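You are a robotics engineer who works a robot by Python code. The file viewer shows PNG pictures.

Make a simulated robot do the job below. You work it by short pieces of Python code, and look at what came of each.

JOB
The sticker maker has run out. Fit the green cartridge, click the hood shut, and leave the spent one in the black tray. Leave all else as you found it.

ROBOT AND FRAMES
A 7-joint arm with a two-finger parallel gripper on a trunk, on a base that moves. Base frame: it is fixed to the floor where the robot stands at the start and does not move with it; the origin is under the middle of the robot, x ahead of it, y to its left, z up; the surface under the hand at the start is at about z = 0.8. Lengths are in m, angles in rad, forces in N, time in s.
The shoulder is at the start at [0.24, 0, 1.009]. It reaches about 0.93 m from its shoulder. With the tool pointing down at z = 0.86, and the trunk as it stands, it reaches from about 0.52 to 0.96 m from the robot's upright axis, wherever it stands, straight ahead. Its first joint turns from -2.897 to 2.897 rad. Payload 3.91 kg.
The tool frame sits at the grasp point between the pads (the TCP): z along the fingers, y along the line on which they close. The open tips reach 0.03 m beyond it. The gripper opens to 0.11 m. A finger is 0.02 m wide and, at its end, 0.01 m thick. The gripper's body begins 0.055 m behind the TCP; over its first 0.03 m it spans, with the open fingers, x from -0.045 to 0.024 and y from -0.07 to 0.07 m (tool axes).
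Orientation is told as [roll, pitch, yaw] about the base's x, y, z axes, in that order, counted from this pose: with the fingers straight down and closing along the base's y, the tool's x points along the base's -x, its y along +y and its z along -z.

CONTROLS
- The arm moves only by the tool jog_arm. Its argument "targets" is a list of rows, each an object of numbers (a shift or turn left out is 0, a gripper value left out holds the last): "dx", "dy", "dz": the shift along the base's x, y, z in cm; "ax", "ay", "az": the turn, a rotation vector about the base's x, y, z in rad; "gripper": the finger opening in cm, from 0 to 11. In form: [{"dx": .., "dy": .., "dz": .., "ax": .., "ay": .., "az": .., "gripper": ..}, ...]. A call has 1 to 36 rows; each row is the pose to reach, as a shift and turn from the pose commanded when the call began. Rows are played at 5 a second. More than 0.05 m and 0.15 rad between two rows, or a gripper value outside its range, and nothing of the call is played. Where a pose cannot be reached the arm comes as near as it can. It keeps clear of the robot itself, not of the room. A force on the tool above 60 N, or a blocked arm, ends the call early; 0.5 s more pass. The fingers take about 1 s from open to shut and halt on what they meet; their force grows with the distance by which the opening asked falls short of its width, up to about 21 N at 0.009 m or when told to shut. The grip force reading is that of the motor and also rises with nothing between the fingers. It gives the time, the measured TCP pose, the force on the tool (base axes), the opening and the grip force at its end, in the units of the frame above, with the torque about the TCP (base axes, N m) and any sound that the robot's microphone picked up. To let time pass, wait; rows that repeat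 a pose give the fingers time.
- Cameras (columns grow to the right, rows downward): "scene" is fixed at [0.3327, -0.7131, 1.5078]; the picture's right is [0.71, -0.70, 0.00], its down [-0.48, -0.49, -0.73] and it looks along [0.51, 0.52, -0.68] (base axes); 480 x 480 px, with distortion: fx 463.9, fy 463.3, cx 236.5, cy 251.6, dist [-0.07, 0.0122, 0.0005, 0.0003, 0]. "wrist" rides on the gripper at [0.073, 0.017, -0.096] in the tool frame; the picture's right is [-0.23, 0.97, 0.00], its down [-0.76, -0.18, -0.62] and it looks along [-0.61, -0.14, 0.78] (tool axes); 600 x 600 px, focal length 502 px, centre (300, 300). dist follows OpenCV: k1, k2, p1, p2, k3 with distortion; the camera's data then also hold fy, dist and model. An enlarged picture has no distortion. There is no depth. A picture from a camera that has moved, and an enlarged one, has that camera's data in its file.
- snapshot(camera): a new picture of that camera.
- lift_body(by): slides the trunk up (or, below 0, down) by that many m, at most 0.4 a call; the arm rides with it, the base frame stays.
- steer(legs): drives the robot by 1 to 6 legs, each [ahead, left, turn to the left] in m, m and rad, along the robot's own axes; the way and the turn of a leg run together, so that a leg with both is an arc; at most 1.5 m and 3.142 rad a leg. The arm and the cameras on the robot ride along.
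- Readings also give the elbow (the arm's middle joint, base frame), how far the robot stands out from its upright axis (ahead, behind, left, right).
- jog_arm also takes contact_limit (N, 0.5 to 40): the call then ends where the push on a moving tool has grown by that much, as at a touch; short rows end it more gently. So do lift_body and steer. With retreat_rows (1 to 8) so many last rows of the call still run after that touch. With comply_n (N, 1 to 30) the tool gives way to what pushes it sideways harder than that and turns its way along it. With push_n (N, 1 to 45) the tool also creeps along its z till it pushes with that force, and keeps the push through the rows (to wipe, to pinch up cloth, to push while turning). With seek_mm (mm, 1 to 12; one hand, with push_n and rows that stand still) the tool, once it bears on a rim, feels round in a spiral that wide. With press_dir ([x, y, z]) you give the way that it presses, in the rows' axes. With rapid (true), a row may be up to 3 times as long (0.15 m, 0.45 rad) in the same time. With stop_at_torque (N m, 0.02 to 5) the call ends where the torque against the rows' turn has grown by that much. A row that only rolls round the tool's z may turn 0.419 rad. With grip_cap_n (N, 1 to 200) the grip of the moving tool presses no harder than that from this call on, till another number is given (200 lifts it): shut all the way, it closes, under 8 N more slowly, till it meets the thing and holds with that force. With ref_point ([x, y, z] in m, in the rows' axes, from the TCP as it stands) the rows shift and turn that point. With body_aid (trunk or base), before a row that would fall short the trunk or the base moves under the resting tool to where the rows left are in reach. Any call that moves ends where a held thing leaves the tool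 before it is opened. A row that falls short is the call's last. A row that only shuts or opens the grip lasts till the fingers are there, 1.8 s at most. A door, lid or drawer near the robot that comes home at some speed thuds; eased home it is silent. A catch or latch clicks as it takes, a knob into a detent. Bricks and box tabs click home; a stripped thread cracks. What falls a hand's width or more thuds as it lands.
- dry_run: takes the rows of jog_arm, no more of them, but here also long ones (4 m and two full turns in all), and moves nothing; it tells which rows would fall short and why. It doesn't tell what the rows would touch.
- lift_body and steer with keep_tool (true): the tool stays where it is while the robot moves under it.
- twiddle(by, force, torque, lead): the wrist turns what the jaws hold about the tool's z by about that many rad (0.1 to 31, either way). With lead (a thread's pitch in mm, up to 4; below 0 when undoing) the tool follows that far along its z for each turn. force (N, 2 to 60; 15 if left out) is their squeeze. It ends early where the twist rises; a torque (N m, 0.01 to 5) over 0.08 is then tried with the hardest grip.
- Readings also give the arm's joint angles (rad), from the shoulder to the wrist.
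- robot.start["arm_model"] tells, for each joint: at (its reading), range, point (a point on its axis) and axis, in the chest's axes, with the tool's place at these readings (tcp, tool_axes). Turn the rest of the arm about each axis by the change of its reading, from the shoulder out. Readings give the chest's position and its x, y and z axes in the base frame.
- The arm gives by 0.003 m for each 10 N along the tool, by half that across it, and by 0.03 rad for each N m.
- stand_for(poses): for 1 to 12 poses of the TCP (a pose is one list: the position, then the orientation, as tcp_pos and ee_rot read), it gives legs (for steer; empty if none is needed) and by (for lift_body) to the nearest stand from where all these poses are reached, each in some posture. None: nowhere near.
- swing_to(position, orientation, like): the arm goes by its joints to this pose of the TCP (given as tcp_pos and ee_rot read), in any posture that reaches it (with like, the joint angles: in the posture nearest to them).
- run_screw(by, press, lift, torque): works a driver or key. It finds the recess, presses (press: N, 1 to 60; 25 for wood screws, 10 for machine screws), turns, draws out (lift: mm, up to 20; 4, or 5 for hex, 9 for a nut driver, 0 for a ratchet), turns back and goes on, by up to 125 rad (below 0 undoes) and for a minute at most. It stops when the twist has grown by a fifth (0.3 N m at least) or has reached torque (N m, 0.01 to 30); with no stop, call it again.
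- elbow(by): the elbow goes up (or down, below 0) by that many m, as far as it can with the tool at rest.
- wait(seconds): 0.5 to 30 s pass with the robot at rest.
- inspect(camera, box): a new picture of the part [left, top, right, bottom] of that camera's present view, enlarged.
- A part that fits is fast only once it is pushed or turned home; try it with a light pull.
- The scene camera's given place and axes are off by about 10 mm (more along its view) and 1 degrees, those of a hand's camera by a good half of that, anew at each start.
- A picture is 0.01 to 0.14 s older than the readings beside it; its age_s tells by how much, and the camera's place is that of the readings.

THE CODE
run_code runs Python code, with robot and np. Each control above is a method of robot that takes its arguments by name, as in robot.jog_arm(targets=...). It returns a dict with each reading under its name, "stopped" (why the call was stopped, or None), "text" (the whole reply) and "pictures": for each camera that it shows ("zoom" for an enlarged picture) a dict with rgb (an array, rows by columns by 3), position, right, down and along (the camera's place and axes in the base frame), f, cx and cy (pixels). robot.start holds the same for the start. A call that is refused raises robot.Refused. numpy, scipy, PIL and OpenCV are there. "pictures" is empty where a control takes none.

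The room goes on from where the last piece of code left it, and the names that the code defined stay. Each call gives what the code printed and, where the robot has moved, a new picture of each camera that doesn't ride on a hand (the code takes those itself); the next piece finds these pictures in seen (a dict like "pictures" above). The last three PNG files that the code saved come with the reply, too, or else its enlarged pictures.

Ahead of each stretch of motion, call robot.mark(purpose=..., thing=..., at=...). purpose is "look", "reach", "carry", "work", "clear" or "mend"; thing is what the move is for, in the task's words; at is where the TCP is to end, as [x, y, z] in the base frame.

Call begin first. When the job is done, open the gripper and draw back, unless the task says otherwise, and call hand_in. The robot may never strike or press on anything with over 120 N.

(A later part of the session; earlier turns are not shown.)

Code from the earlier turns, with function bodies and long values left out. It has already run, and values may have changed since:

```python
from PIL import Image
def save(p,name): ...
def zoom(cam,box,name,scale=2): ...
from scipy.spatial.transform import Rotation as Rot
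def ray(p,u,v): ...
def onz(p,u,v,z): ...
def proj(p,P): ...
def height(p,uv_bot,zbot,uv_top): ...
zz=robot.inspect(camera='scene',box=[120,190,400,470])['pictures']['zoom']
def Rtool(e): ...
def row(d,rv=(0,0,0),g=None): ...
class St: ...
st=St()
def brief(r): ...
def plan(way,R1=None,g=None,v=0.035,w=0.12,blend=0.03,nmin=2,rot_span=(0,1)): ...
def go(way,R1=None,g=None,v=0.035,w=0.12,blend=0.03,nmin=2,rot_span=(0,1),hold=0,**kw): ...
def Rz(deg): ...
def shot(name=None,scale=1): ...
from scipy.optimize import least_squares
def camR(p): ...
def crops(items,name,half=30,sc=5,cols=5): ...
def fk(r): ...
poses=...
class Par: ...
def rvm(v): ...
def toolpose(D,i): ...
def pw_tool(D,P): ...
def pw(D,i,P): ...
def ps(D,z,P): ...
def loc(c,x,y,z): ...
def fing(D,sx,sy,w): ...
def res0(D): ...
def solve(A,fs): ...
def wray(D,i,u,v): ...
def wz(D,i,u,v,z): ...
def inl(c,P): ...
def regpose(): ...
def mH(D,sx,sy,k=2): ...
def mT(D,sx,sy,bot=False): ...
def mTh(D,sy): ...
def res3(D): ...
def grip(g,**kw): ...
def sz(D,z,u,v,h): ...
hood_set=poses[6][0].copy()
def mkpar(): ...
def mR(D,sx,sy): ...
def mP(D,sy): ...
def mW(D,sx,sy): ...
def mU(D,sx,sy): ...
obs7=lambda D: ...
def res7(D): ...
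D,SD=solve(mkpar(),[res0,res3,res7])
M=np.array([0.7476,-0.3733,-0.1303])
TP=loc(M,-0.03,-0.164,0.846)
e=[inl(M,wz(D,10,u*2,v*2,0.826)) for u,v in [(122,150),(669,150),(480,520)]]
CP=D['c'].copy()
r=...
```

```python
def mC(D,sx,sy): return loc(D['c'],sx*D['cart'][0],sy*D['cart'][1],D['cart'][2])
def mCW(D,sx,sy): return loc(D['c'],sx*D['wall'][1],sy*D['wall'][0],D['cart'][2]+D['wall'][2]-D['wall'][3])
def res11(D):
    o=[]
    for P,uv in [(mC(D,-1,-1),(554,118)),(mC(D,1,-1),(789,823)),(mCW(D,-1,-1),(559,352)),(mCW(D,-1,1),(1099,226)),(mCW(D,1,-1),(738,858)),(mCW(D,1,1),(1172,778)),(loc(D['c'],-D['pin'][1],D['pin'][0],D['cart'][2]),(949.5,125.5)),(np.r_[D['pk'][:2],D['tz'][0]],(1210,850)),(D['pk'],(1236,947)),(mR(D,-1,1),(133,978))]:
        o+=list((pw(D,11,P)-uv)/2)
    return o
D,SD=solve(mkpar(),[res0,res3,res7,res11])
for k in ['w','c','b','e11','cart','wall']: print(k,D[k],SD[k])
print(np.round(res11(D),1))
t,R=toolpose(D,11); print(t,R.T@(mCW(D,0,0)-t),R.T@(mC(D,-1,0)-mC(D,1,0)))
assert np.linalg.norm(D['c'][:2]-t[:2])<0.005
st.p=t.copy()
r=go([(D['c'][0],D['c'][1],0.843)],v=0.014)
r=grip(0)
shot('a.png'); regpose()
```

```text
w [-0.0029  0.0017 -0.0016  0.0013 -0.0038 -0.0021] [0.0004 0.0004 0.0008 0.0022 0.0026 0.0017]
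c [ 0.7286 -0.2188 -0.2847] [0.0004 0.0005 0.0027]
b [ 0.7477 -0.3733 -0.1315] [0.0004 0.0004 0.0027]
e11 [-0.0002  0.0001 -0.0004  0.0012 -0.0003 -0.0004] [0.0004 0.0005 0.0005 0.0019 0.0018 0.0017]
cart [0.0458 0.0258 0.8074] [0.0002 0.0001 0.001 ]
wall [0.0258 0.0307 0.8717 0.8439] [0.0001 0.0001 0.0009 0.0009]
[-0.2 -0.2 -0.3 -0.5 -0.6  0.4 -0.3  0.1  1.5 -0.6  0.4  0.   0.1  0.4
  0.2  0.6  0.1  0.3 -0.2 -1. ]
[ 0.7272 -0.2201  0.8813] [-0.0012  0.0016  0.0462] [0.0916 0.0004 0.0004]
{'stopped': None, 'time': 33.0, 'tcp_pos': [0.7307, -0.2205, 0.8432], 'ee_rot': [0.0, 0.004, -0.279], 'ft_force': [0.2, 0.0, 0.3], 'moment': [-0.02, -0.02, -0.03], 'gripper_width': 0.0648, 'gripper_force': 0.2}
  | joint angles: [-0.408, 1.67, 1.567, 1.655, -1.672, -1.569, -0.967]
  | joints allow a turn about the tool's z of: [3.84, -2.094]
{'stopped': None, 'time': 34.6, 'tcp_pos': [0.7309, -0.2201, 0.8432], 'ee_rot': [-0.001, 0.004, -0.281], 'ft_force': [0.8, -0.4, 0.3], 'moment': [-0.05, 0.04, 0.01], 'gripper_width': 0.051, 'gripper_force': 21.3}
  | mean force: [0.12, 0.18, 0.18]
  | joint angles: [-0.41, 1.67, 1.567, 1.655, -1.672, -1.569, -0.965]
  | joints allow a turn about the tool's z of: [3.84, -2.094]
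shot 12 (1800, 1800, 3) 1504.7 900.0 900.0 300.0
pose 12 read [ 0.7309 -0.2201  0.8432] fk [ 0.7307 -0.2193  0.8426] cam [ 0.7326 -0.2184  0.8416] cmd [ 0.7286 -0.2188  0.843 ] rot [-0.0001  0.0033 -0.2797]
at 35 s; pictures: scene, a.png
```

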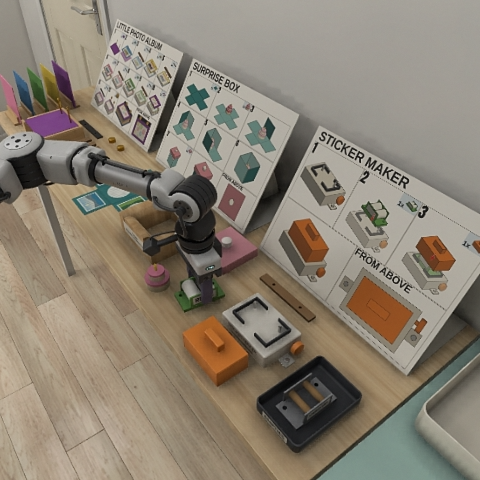

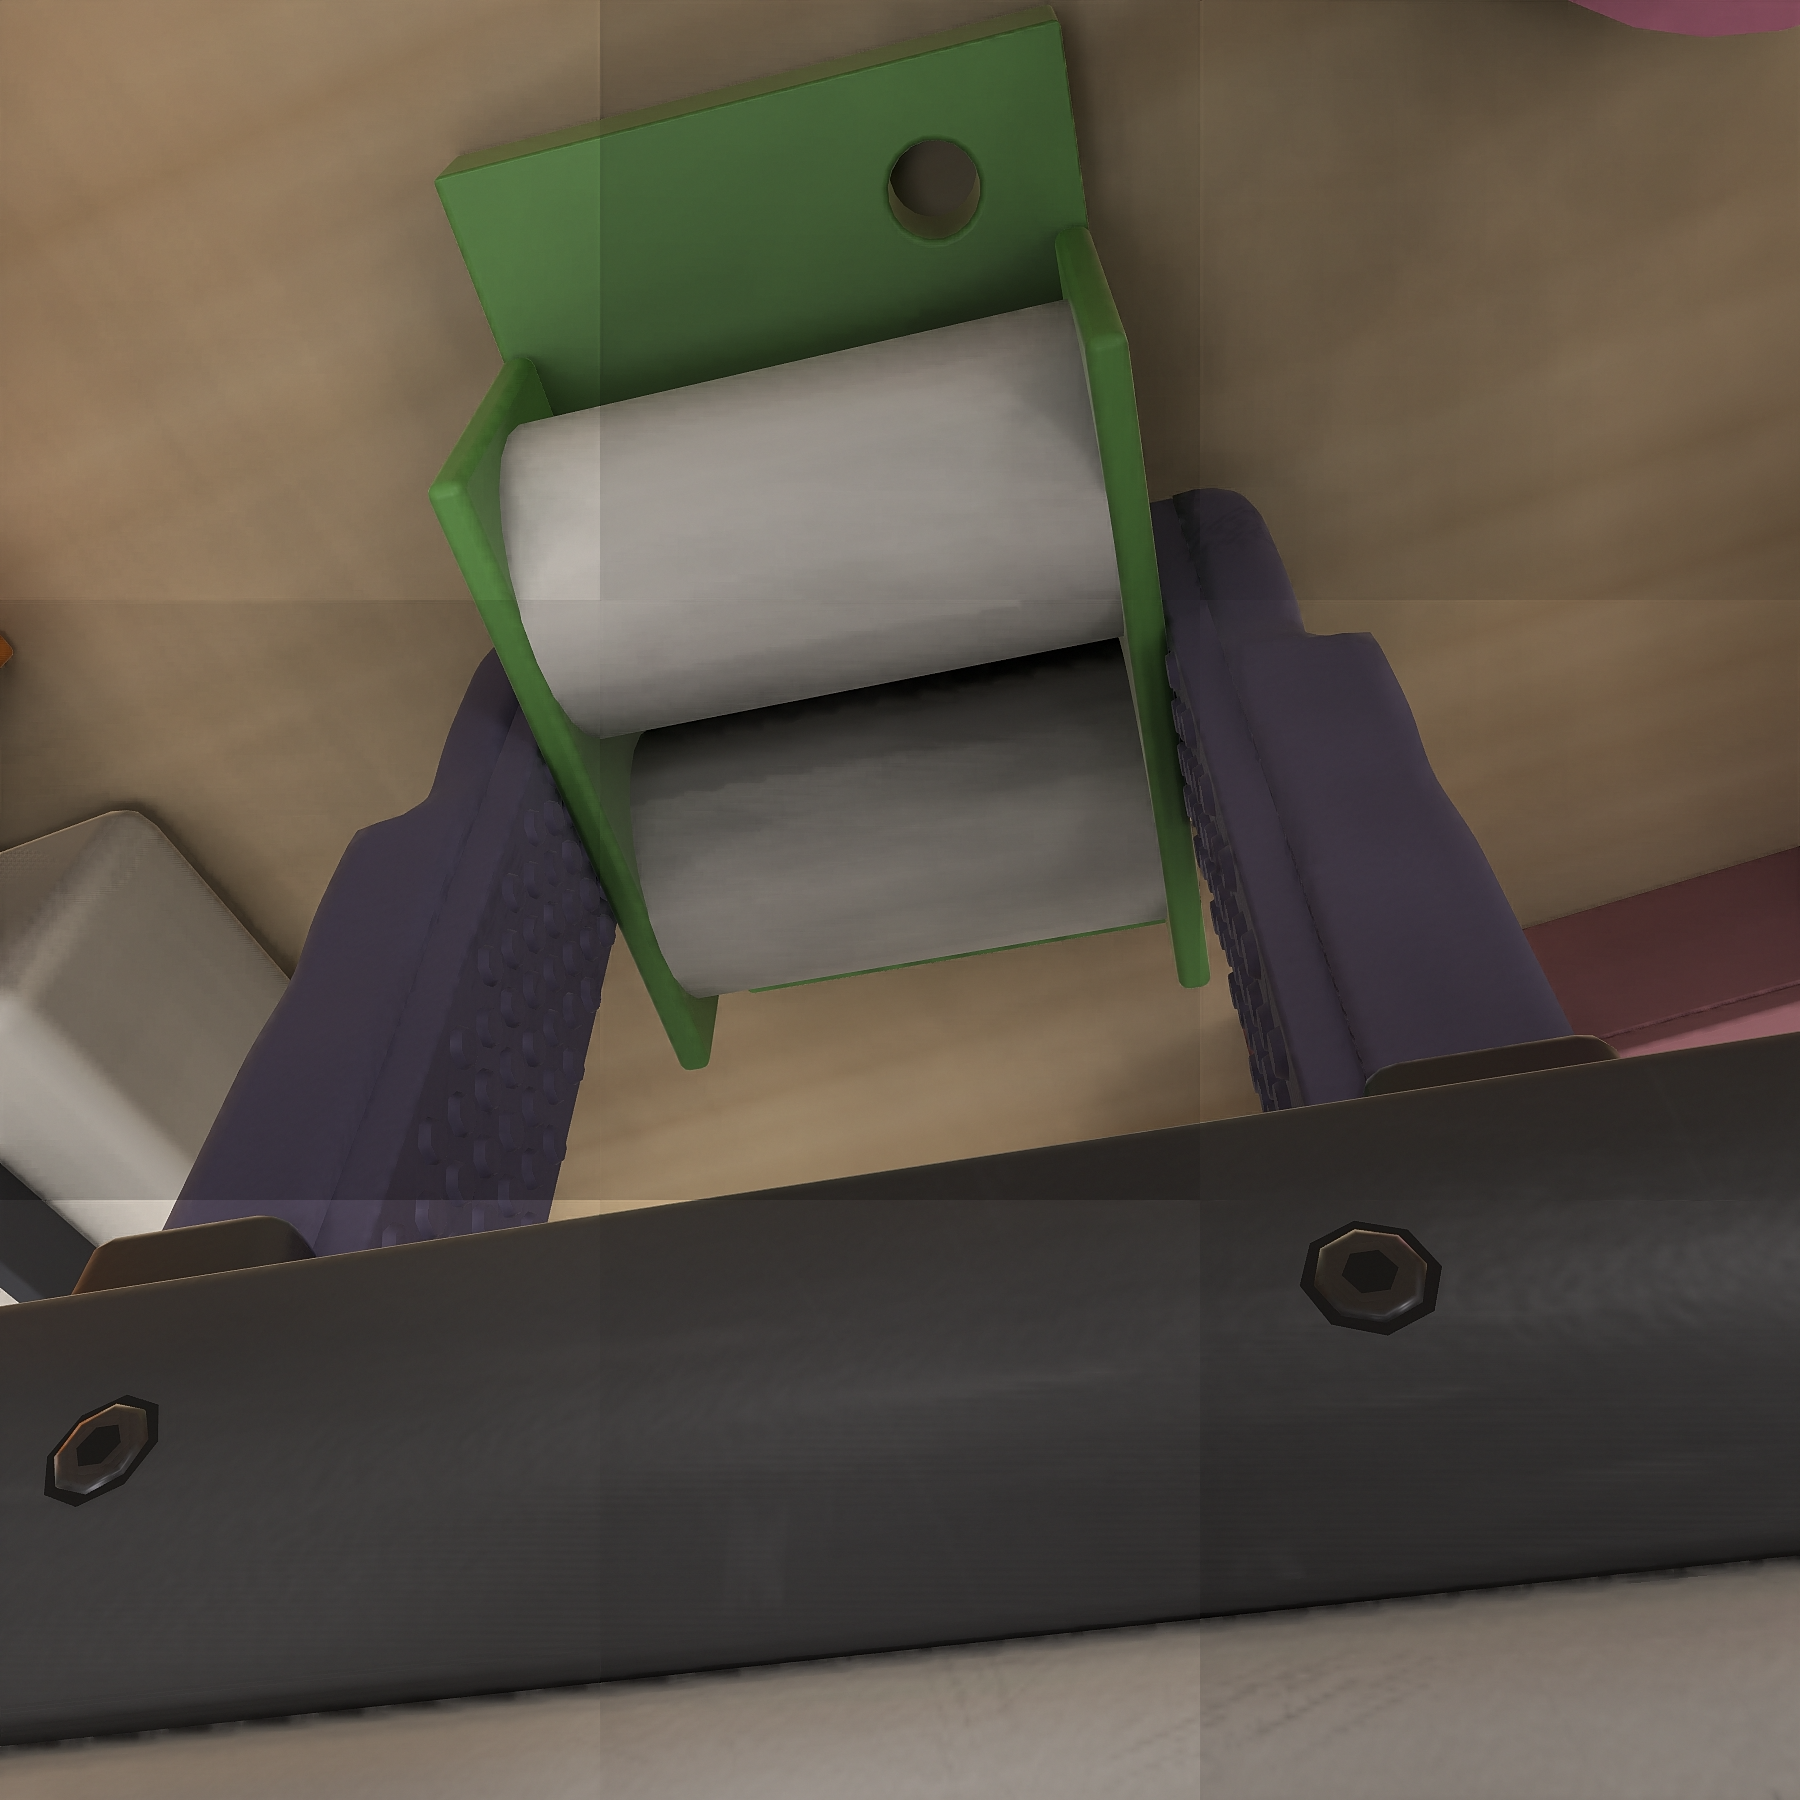

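```python
# object frame = machine frame (x to the back, y to the left, z up), origin at the plate's underside
Rmt=np.array([[0,1,0],[1,0,0],[0,0,-1.]])   # machine axes in the tool frame
def pnp(pts,uvs,t0,rs=0.02):
    pts=np.array(pts); uvs=np.array(uvs)
    f=lambda x: np.r_[((pw_tool(D,x[:3]+pts@(rvm(x[3:])@Rmt).T)-uvs)/1.5).ravel(),x[3:]/rs]
    s=least_squares(f,np.r_[t0,0,0,0],x_scale=[.001]*3+[.01]*3); return s.x,np.round(s.fun[:-3]*1.5,1)
a,b=D['cart'][1],D['cart'][0]; wa,wb=D['wall'][:2]; hp=0.0078; hw=hp+D['wall'][2]-D['wall'][3]; px,py=D['pin'][:2]
cpts=[(-a,b,hp),(a,b,hp),(-a,-b,hp),(-wa,wb,hw),(wa,wb,hw),(-wa,-wb,hw),(wa,-wb,hw),(px,py,hp)]
xin,e=pnp(cpts,[(434,181),(1059,22),(750,993),(427,492),(1128,337),(683,1072),(1210,986),(935,188)],[0,0,0.043]); print(xin,e)
Bm=D['b'].copy(); Rg=Rtool([0,0,Bm[2]-np.pi/2])
tgt=np.array([Bm[0],Bm[1],0.836])-Rg@xin[:3]; print(tgt)
st.p=poses[12][0].copy()
robot.mark(purpose='carry',thing='green cartridge',at=tgt.tolist())
r=go([(st.p[0],st.p[1],0.93),(tgt[0],tgt[1],0.93),(tgt[0],tgt[1],0.902)],Rz(np.degrees(Bm[2])-90),v=0.028,w=0.13,blend=0.025,rot_span=(0.15,0.9))
shot('a.png'); regpose()
zs3=zoom('scene',[215,270,305,360],'b.png')
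```

```text
[ 0.0023  0.0001  0.0426 -0.0001 -0.002   0.0049] [-0.1 -0.6  0.9 -0.6 -0.9 -0.4 -1.   0.7 -0.4 -1.1  0.1 -0.8  1.3 -0.5
  0.2  3.2]
[ 0.7473 -0.3756  0.8786]
{'stopped': None, 'time': 38.8, 'tcp_pos': [0.7471, -0.375, 0.904], 'ee_rot': [0.003, 0.0, -1.703], 'ft_force': [1.0, -0.2, 0.3], 'moment': [0.01, -0.02, 0.01], 'gripper_width': 0.051, 'gripper_force': 20.7}
  | joint angles: [0.042, 1.696, 1.477, 1.18, -1.649, -1.703, 0.468]
  | joints allow a turn about the tool's z of: [2.443, -3.491]
shot 13 (1800, 1800, 3) 1504.7 900.0 900.0 300.0
pose 13 read [ 0.7471 -0.375   0.904 ] fk [ 0.747  -0.3759  0.9033] cam [ 0.7475 -0.374   0.9033] cmd [ 0.7473 -0.3756  0.902 ] rot [ 0.0032  0.0001 -1.7023]
at 39 s; pictures: scene, a.png, b.png
```

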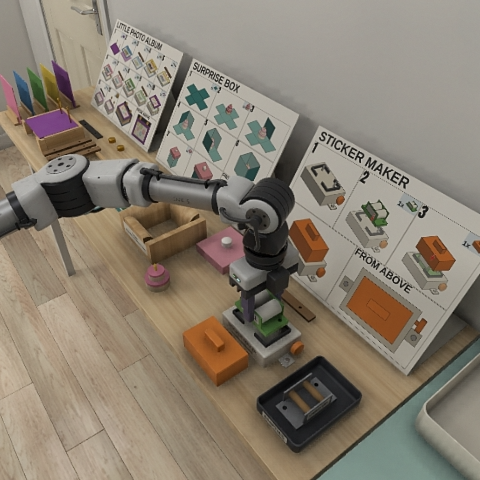

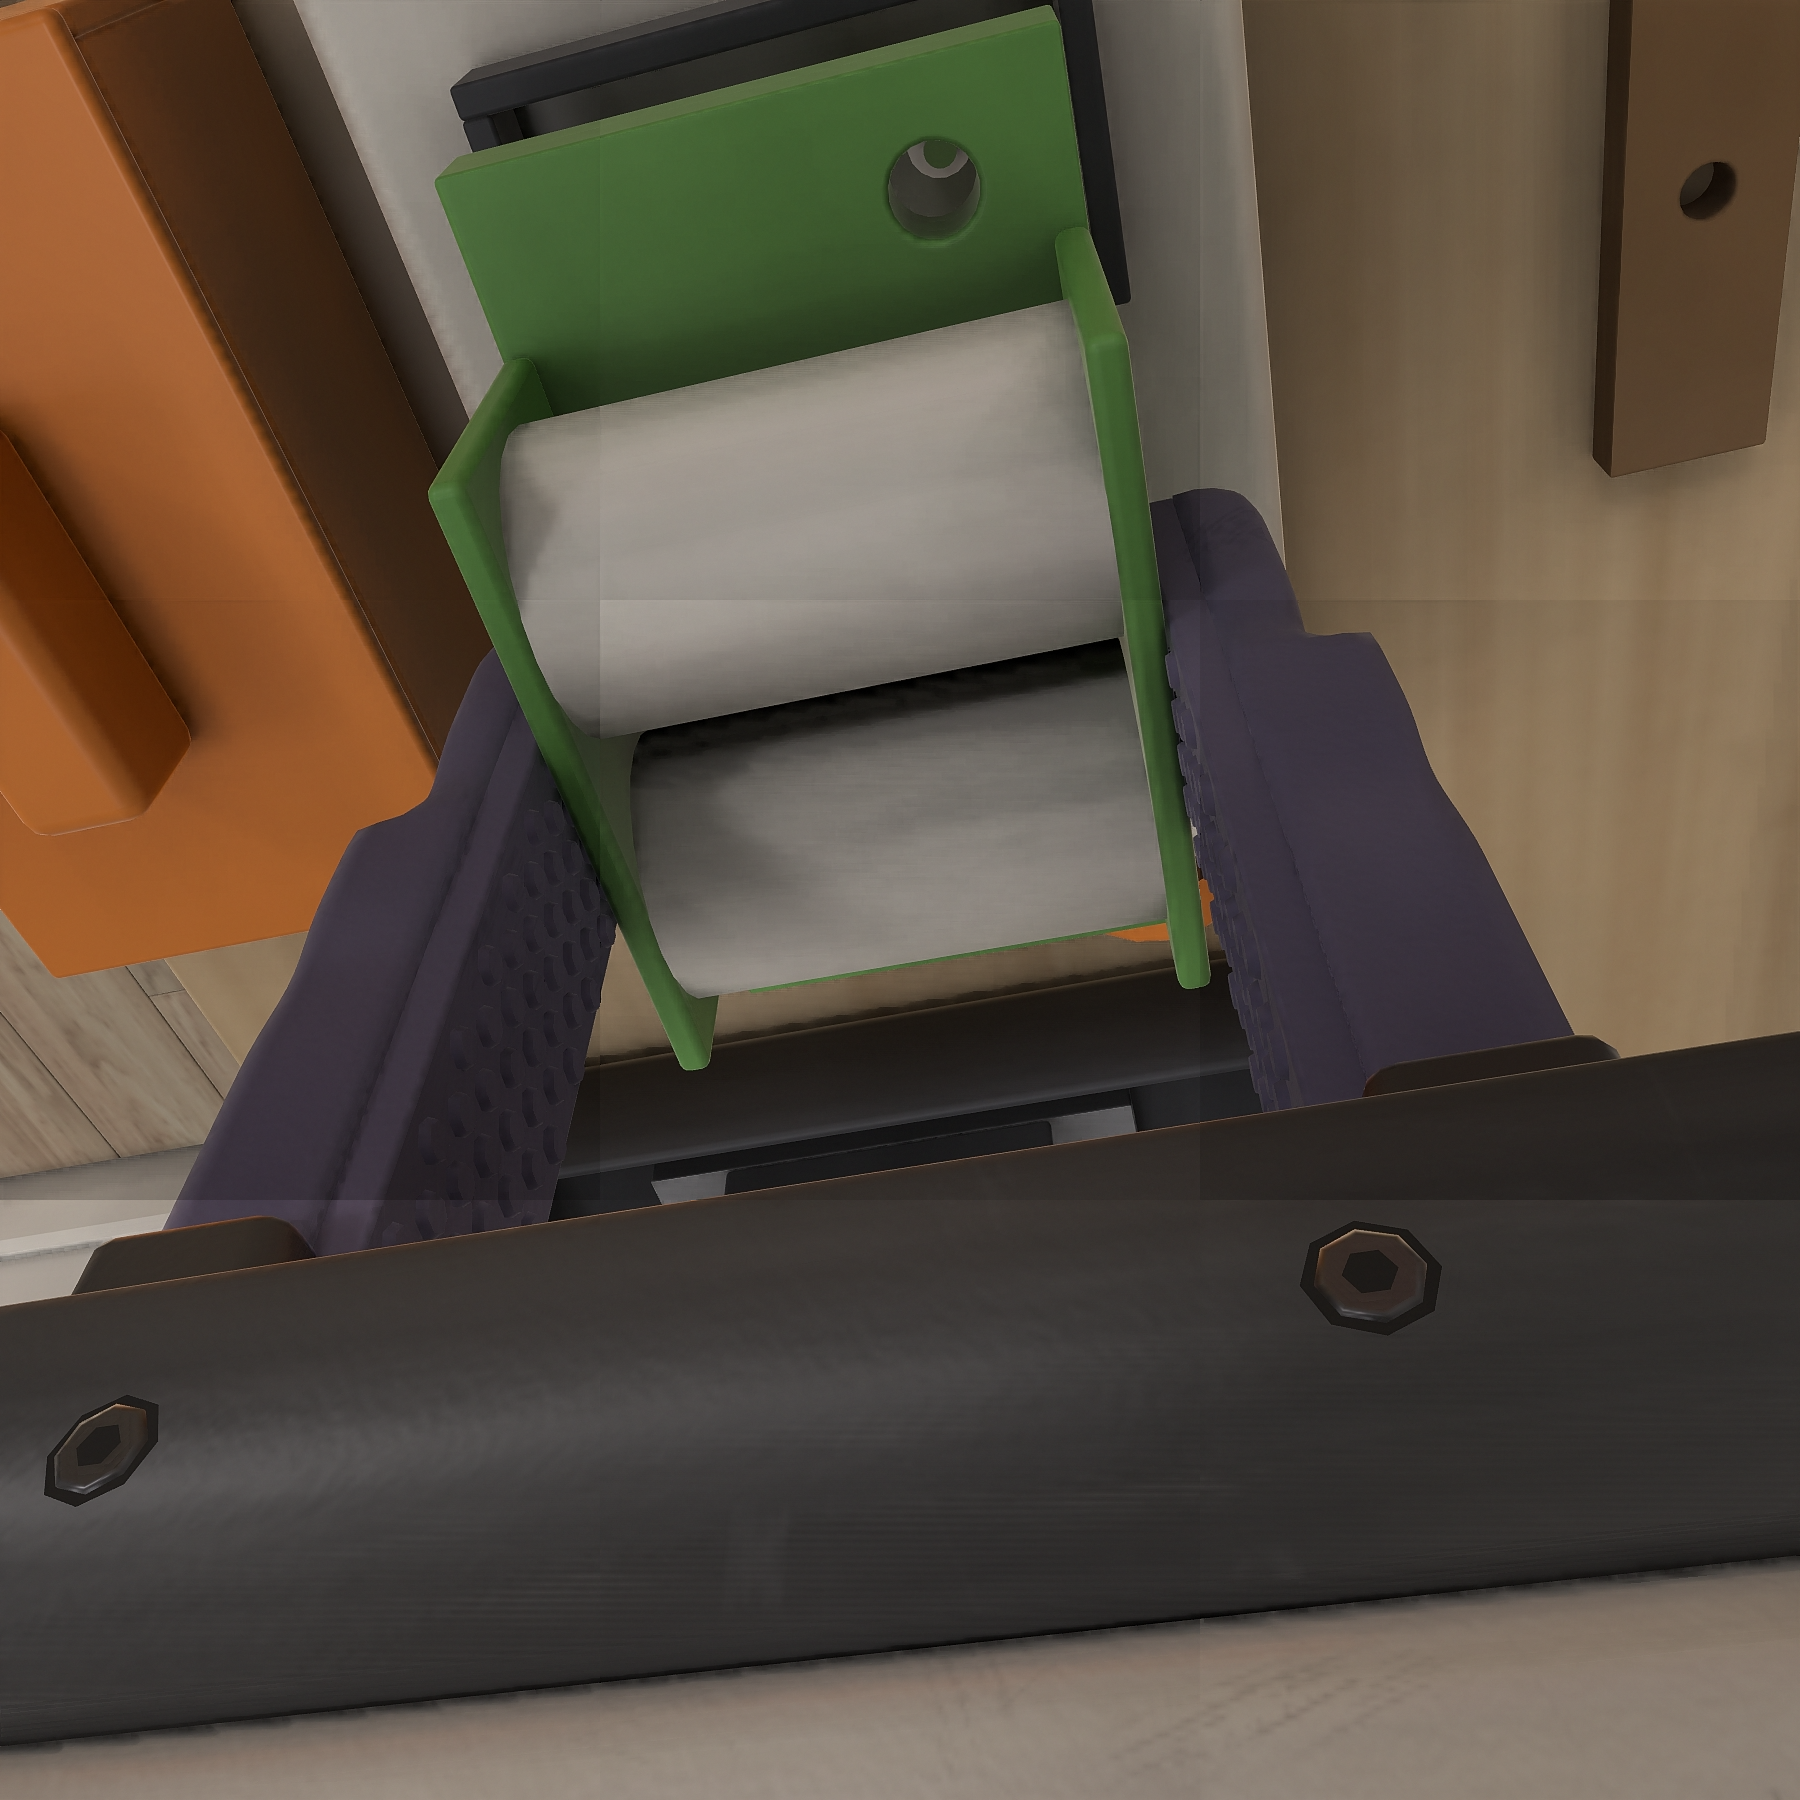

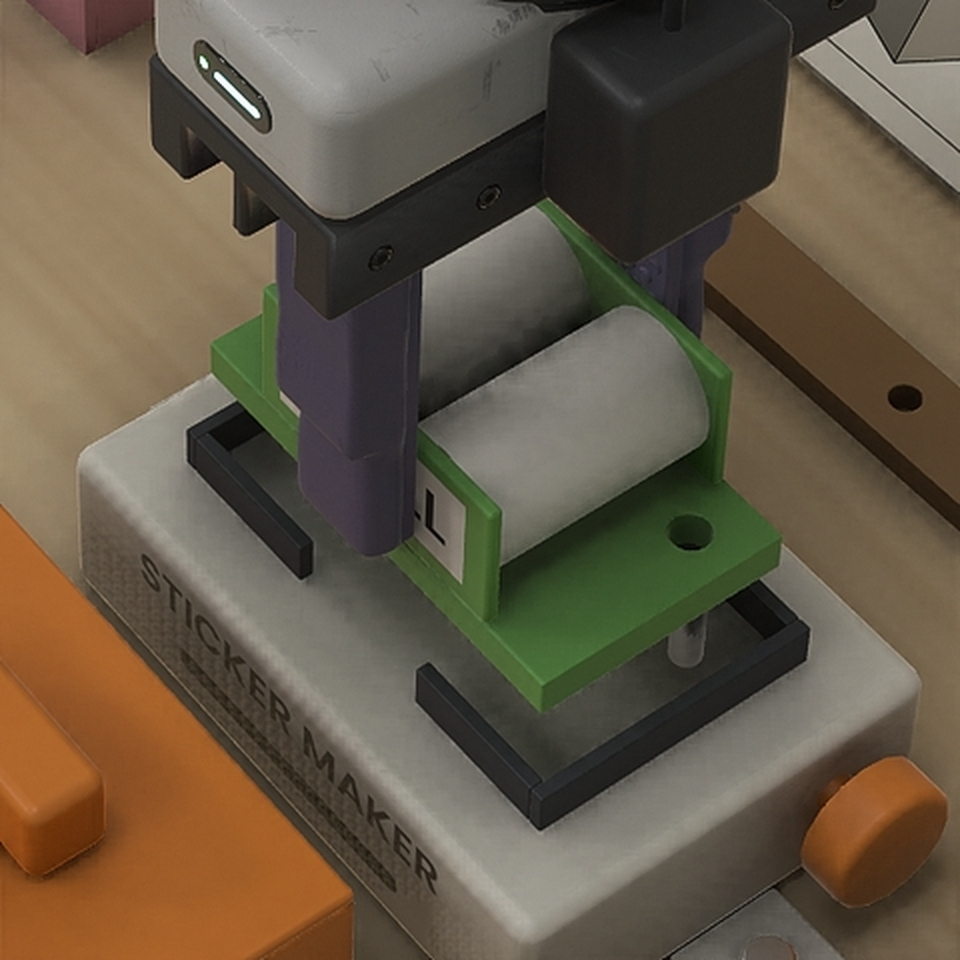

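```python
def res13(D):
    o=[]
    for P,uv in [(mR(D,-1,1),(448,89)),(mP(D,1),(939.5,151)),(mTh(D,-1),(1708,190.5)),(mT(D,-1,-1),(1611,478)),(mT(D,1,-1),(1765,443)),(mT(D,-1,-1,True),(1593,457))]:
        o+=list((pw(D,13,P)-uv)/2)
    return o
D,SD=solve(mkpar(),[res0,res3,res7,res11,res13]); print(np.round(res13(D),1),D['e13'])
xin,e=pnp(cpts,[(434,181),(1059,22),(750,993),(427,492),(1128,337),(683,1072),(1210,986),(935,190)],[0,0,0.043])
t,R=toolpose(D,13); Rc=R@rvm(xin[3:])@Rmt; oc=t+R@xin[:3]
print('cart origin',oc,'rot',Rot.from_matrix(Rc).as_euler('xyz'),'seat',D['b'])
errs=[mP(D,sy)-(oc+Rc@np.array([px,sy*py,0])) for sy in (1,-1)]; print(errs)
print('scene check far hole',ps(D,zs3,oc+Rc@np.array([px,-py,hp]))*2,'seen (690,532)',ps(D,zs3,mR(D,1,-1))*2,'seen (809,625)')
```

```text
[ 0.   0.4 -0.1 -0.5  0.1 -0.  -0.  -0.1 -0.  -0.1 -0.1  0.4] [-0.0005 -0.     -0.     -0.0002  0.0004  0.0003]
cart origin [ 0.7472 -0.3727  0.8609] rot [-0.0027 -0.003  -0.136 ] seat [ 0.7478 -0.3733 -0.1317]
[array([ 0.0005, -0.0005, -0.008 ]), array([ 0.0008, -0.0005, -0.0082])]
scene check far hole [692.2643 533.141 ] seen (690,532) [810.7655 627.8491] seen (809,625)
at 39 s; pictures: none, as the robot has not moved
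```

```python
st.p=t.copy(); q=t+np.array([0.0006,-0.0005,0])
r=go([(q[0],q[1],0.898),(q[0],q[1],0.874)],Rot.from_euler('z',0.003)*st.R,v=0.0035,blend=0.002,contact_limit=7)
shot('a.png'); regpose(); Image.open('a.png').resize((1200,1200)).save('a.png')
zs4=zoom('scene',[215,270,305,360],'b.png')
```

```text
{'stopped': "stopped in row 11: the force on the tool changed by as much as was asked; the commanded pose now lies on the row's line, as far along as the tool got", 'time': 41.5, 'tcp_pos': [0.7473, -0.3756, 0.8781], 'ee_rot': [0.001, 0.0, -1.701], 'ft_force': [0.1, -0.3, 0.4], 'moment': [0.06, 0.03, 0.05], 'gripper_width': 0.051, 'gripper_force': 20.9}
  | joint angles: [0.037, 1.674, 1.515, 1.196, -1.644, -1.66, 0.463]
  | joints allow a turn about the tool's z of: [2.443, -3.491]
  | stopped in row 11: the force on the tool changed by as much as was asked; the commanded pose now lies on the row's line, as far along as the tool got
shot 14 (1800, 1800, 3) 1504.7 900.0 900.0 300.0
pose 14 read [ 0.7473 -0.3756  0.8781] fk [ 0.7468 -0.3767  0.8783] cam [ 0.7471 -0.3742  0.8772] cmd [ 0.7473 -0.3756  0.8781] rot [ 0.002   0.0011 -1.7014]
at 41 s; pictures: scene, a.png, b.png
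```

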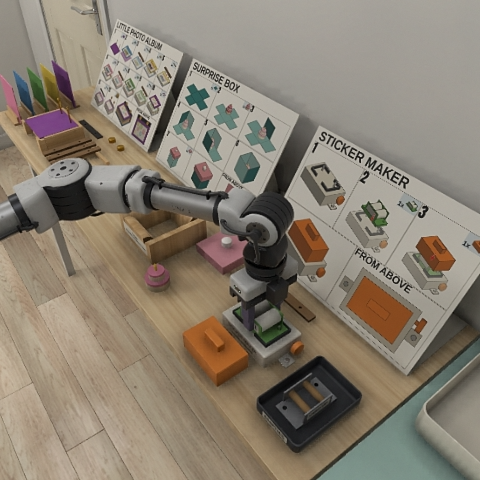

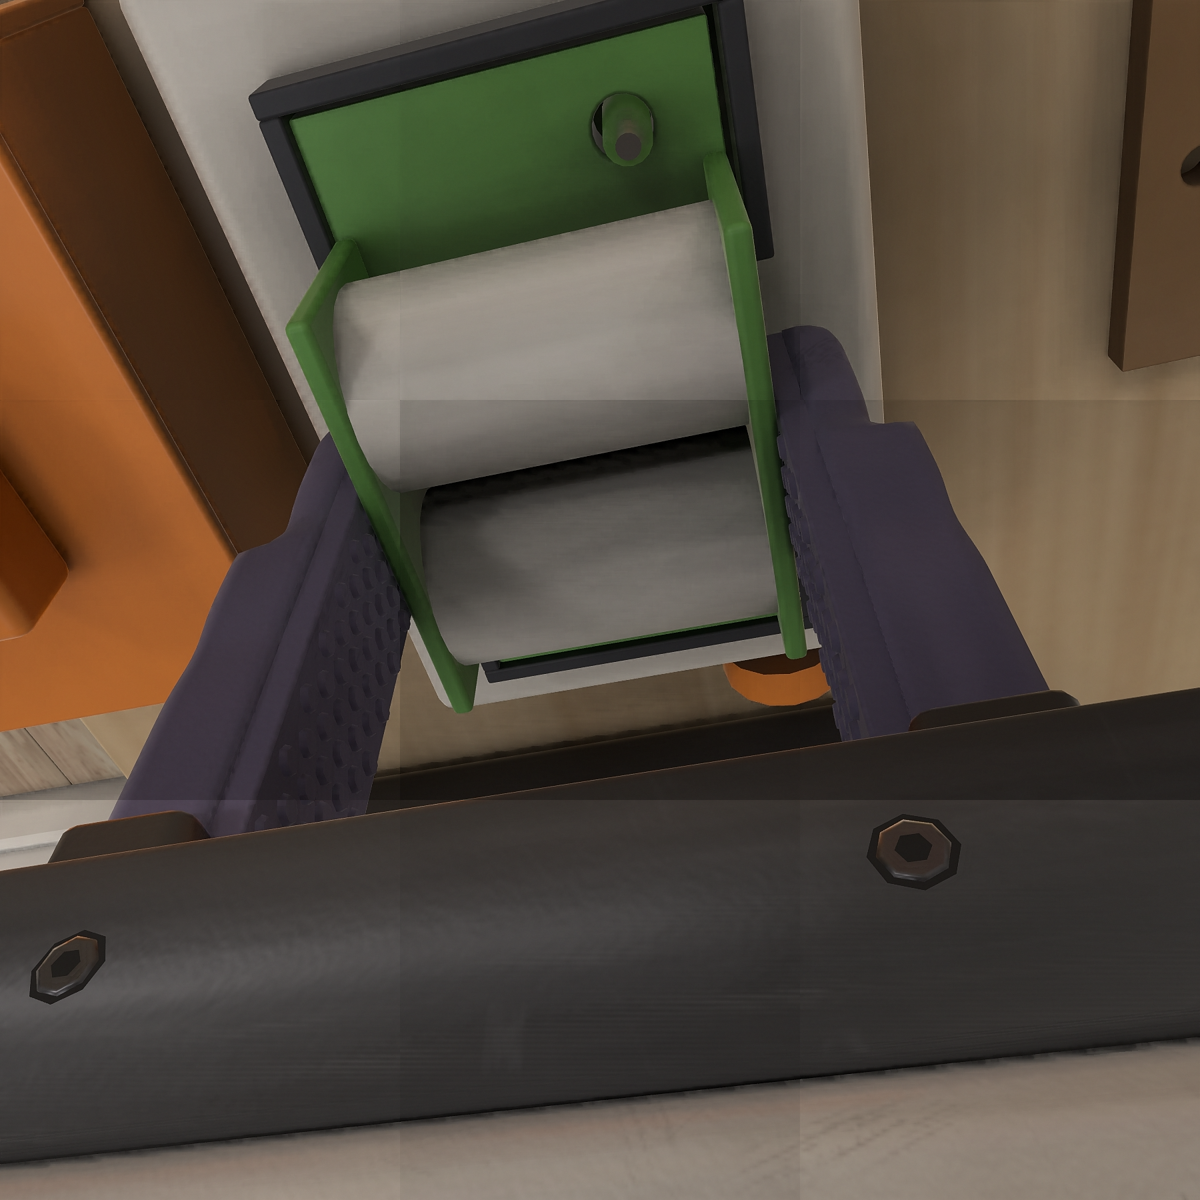

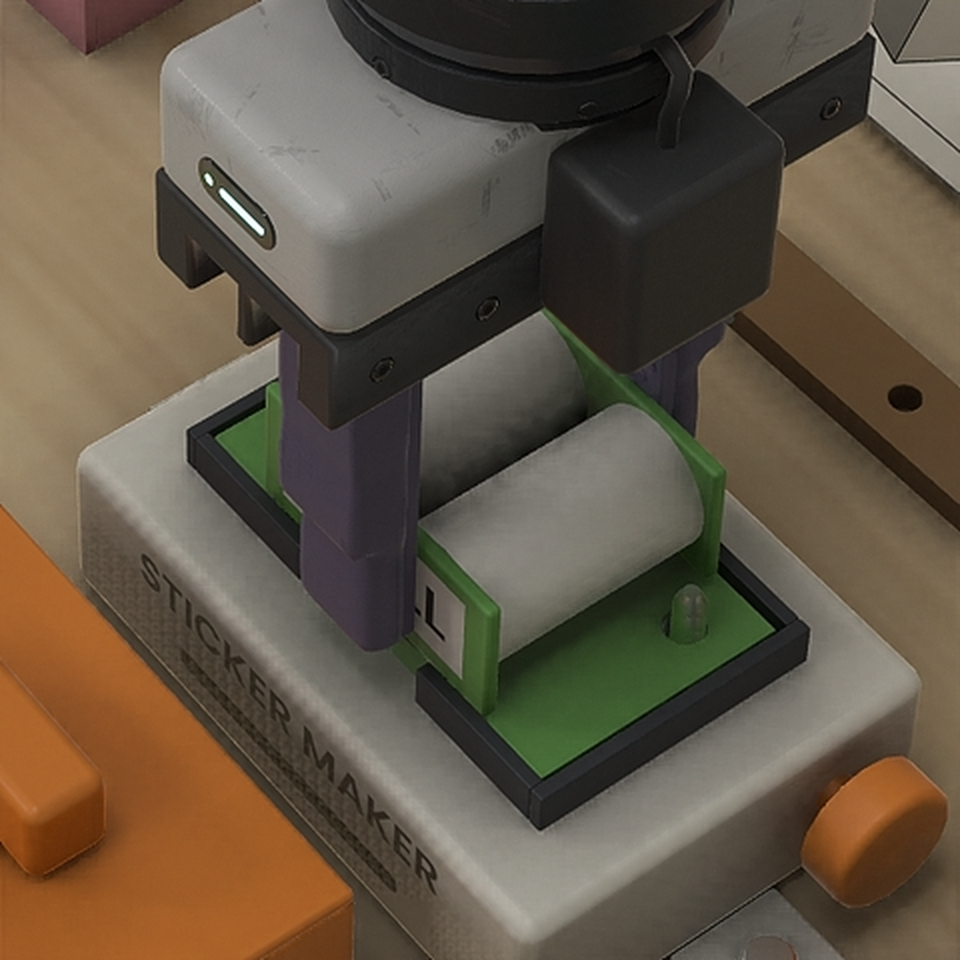

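```python
st.p=poses[14][0].copy()
robot.mark(purpose='clear',thing='green cartridge',at=[st.p[0],st.p[1],0.925])
r=grip(6.6)
robot.mark(purpose='reach',thing='hood',at=hood_set.tolist())
way=[(st.p[0],st.p[1],0.935),(hood_set[0],hood_set[1],0.935),(hood_set[0],hood_set[1],0.8745)]
rows=plan(way,Rz(-97.45),v=0.025,blend=0.025)
for x in rows:
    if x['dx']<-3: x['gripper']=3.6
r=robot.jog_arm(targets=rows); st.last=r; brief(r); st.p=np.array(way[-1]); st.R=Rz(-97.45)
shot('a.png'); regpose()
```

```text
{'stopped': None, 'time': 42.2, 'tcp_pos': [0.7474, -0.3756, 0.8781], 'ee_rot': [0.001, 0.0, -1.701], 'ft_force': [0.1, -1.1, 0.5], 'moment': [-0.02, 0.0, -0.01], 'gripper_width': 0.066, 'gripper_force': 0.1}
  | mean force: [0.12, -0.01, 0.29]
  | joint angles: [0.037, 1.674, 1.515, 1.196, -1.644, -1.662, 0.463]
  | joints allow a turn about the tool's z of: [2.443, -3.491]
{'stopped': None, 'time': 44.9, 'tcp_pos': [0.6508, -0.3508, 0.8749], 'ee_rot': [0.001, 0.0, -1.701], 'ft_force': [0.4, 0.5, -0.1], 'moment': [0.02, 0.01, 0.03], 'gripper_width': 0.0359, 'gripper_force': 0.2}
  | joint angles: [-0.113, 1.662, 1.478, 1.634, -1.667, -1.656, 0.173]
  | joints allow a turn about the tool's z of: [2.793, -3.316]
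shot 15 (1800, 1800, 3) 1504.7 900.0 900.0 300.0
pose 15 read [ 0.6508 -0.3508  0.8749] fk [ 0.6501 -0.3524  0.875 ] cam [ 0.6513 -0.3503  0.8737] cmd [ 0.6523 -0.3513  0.8745] rot [ 0.0008 -0.0005 -1.7024]
at 45 s; pictures: scene, a.png
```

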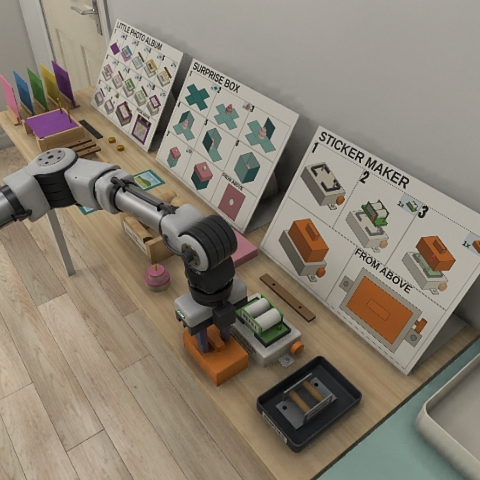

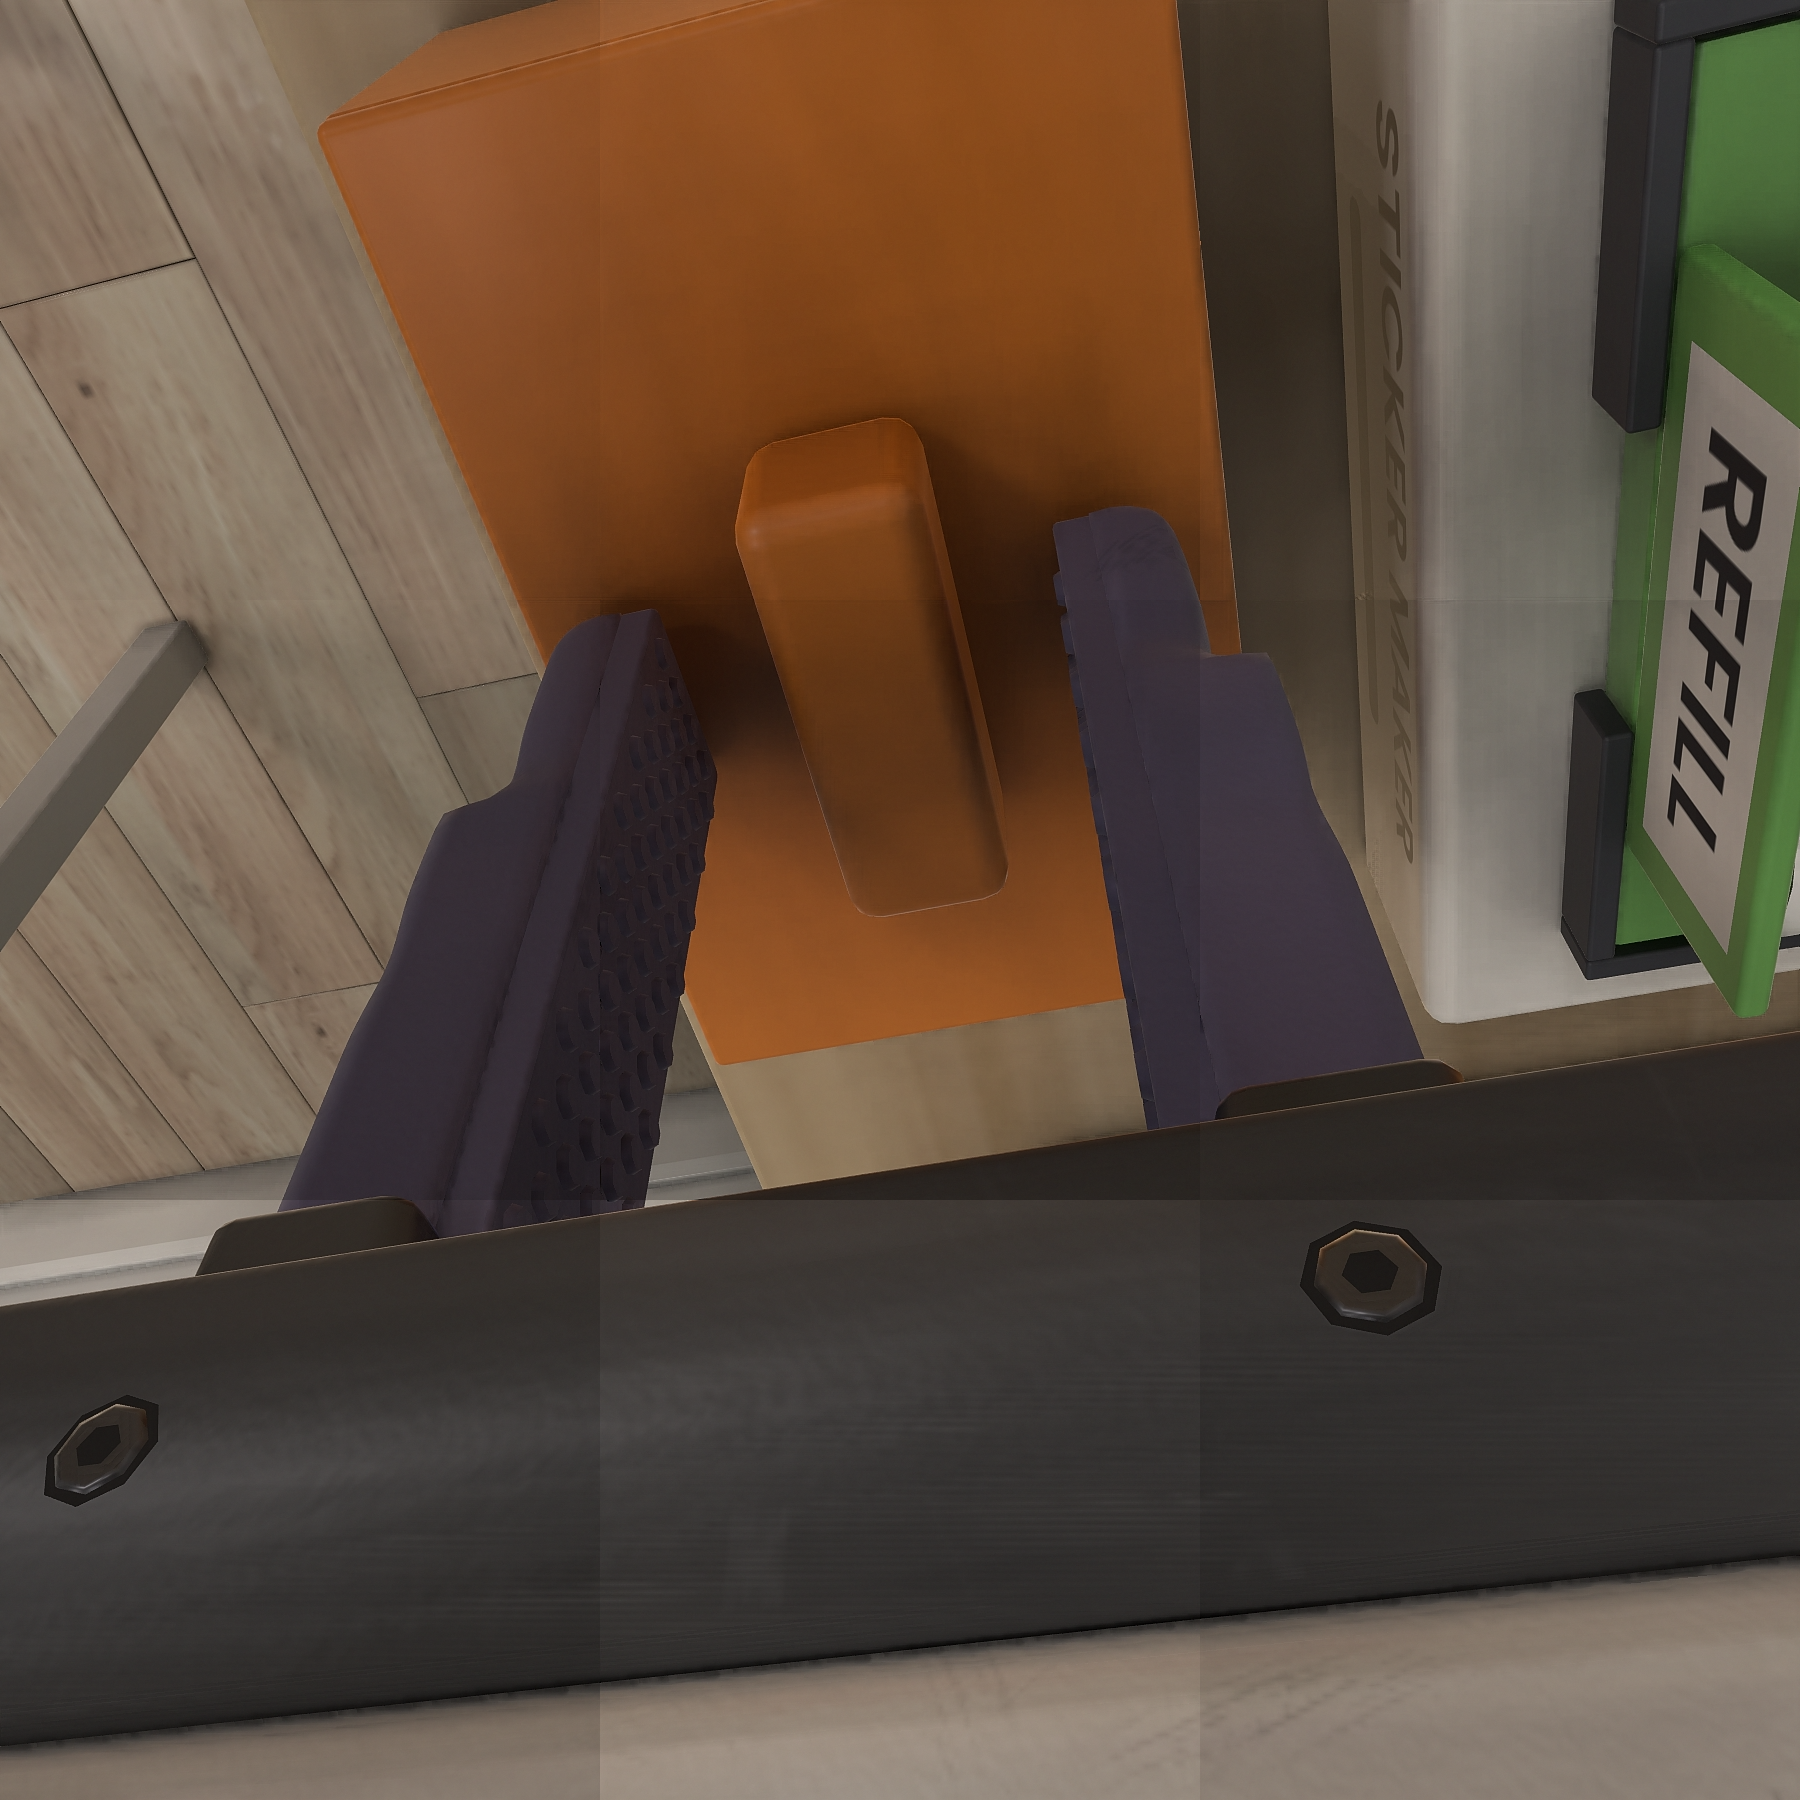

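```python
r=grip(0); assert 0.012<r['gripper_width']<0.018
st.p=np.array([0.6512,-0.3512,0.8746])
robot.mark(purpose='carry',thing='hood',at=[0.7477,-0.3733,0.9105])
r=go([(st.p[0],st.p[1],0.972),(0.7477,-0.3733,0.972),(0.7477,-0.3733,0.926)],v=0.022,blend=0.018)
shot('a.png'); regpose()
zs5=zoom('scene',[215,260,315,360],'b.png')
```

```text
{'stopped': None, 'time': 45.7, 'tcp_pos': [0.6502, -0.35, 0.8752], 'ee_rot': [0.001, 0.0, -1.701], 'ft_force': [-1.6, -0.3, -0.6], 'moment': [0.02, -0.01, 0.01], 'gripper_width': 0.0149, 'gripper_force': 20.5}
  | mean force: [-0.07, 0.08, 0.11]
  | joint angles: [-0.115, 1.663, 1.477, 1.635, -1.667, -1.656, 0.173]
  | joints allow a turn about the tool's z of: [2.793, -3.316]
{'stopped': None, 'time': 49.0, 'tcp_pos': [0.7483, -0.3729, 0.9269], 'ee_rot': [0.001, 0.0, -1.701], 'ft_force': [0.0, 0.4, -0.4], 'moment': [0.03, 0.0, 0.0], 'gripper_width': 0.0148, 'gripper_force': 21.5}
  | joint angles: [0.045, 1.738, 1.477, 1.155, -1.684, -1.723, 0.483]
  | joints allow a turn about the tool's z of: [2.443, -3.491]
shot 16 (1800, 1800, 3) 1504.7 900.0 900.0 300.0
pose 16 read [ 0.7483 -0.3729  0.9269] fk [ 0.7493 -0.3729  0.9264] cam [ 0.7496 -0.3721  0.9271] cmd [ 0.7477 -0.3733  0.926 ] rot [ 0.0024  0.0012 -1.7002]
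at 49 s; pictures: scene, a.png, b.png
```

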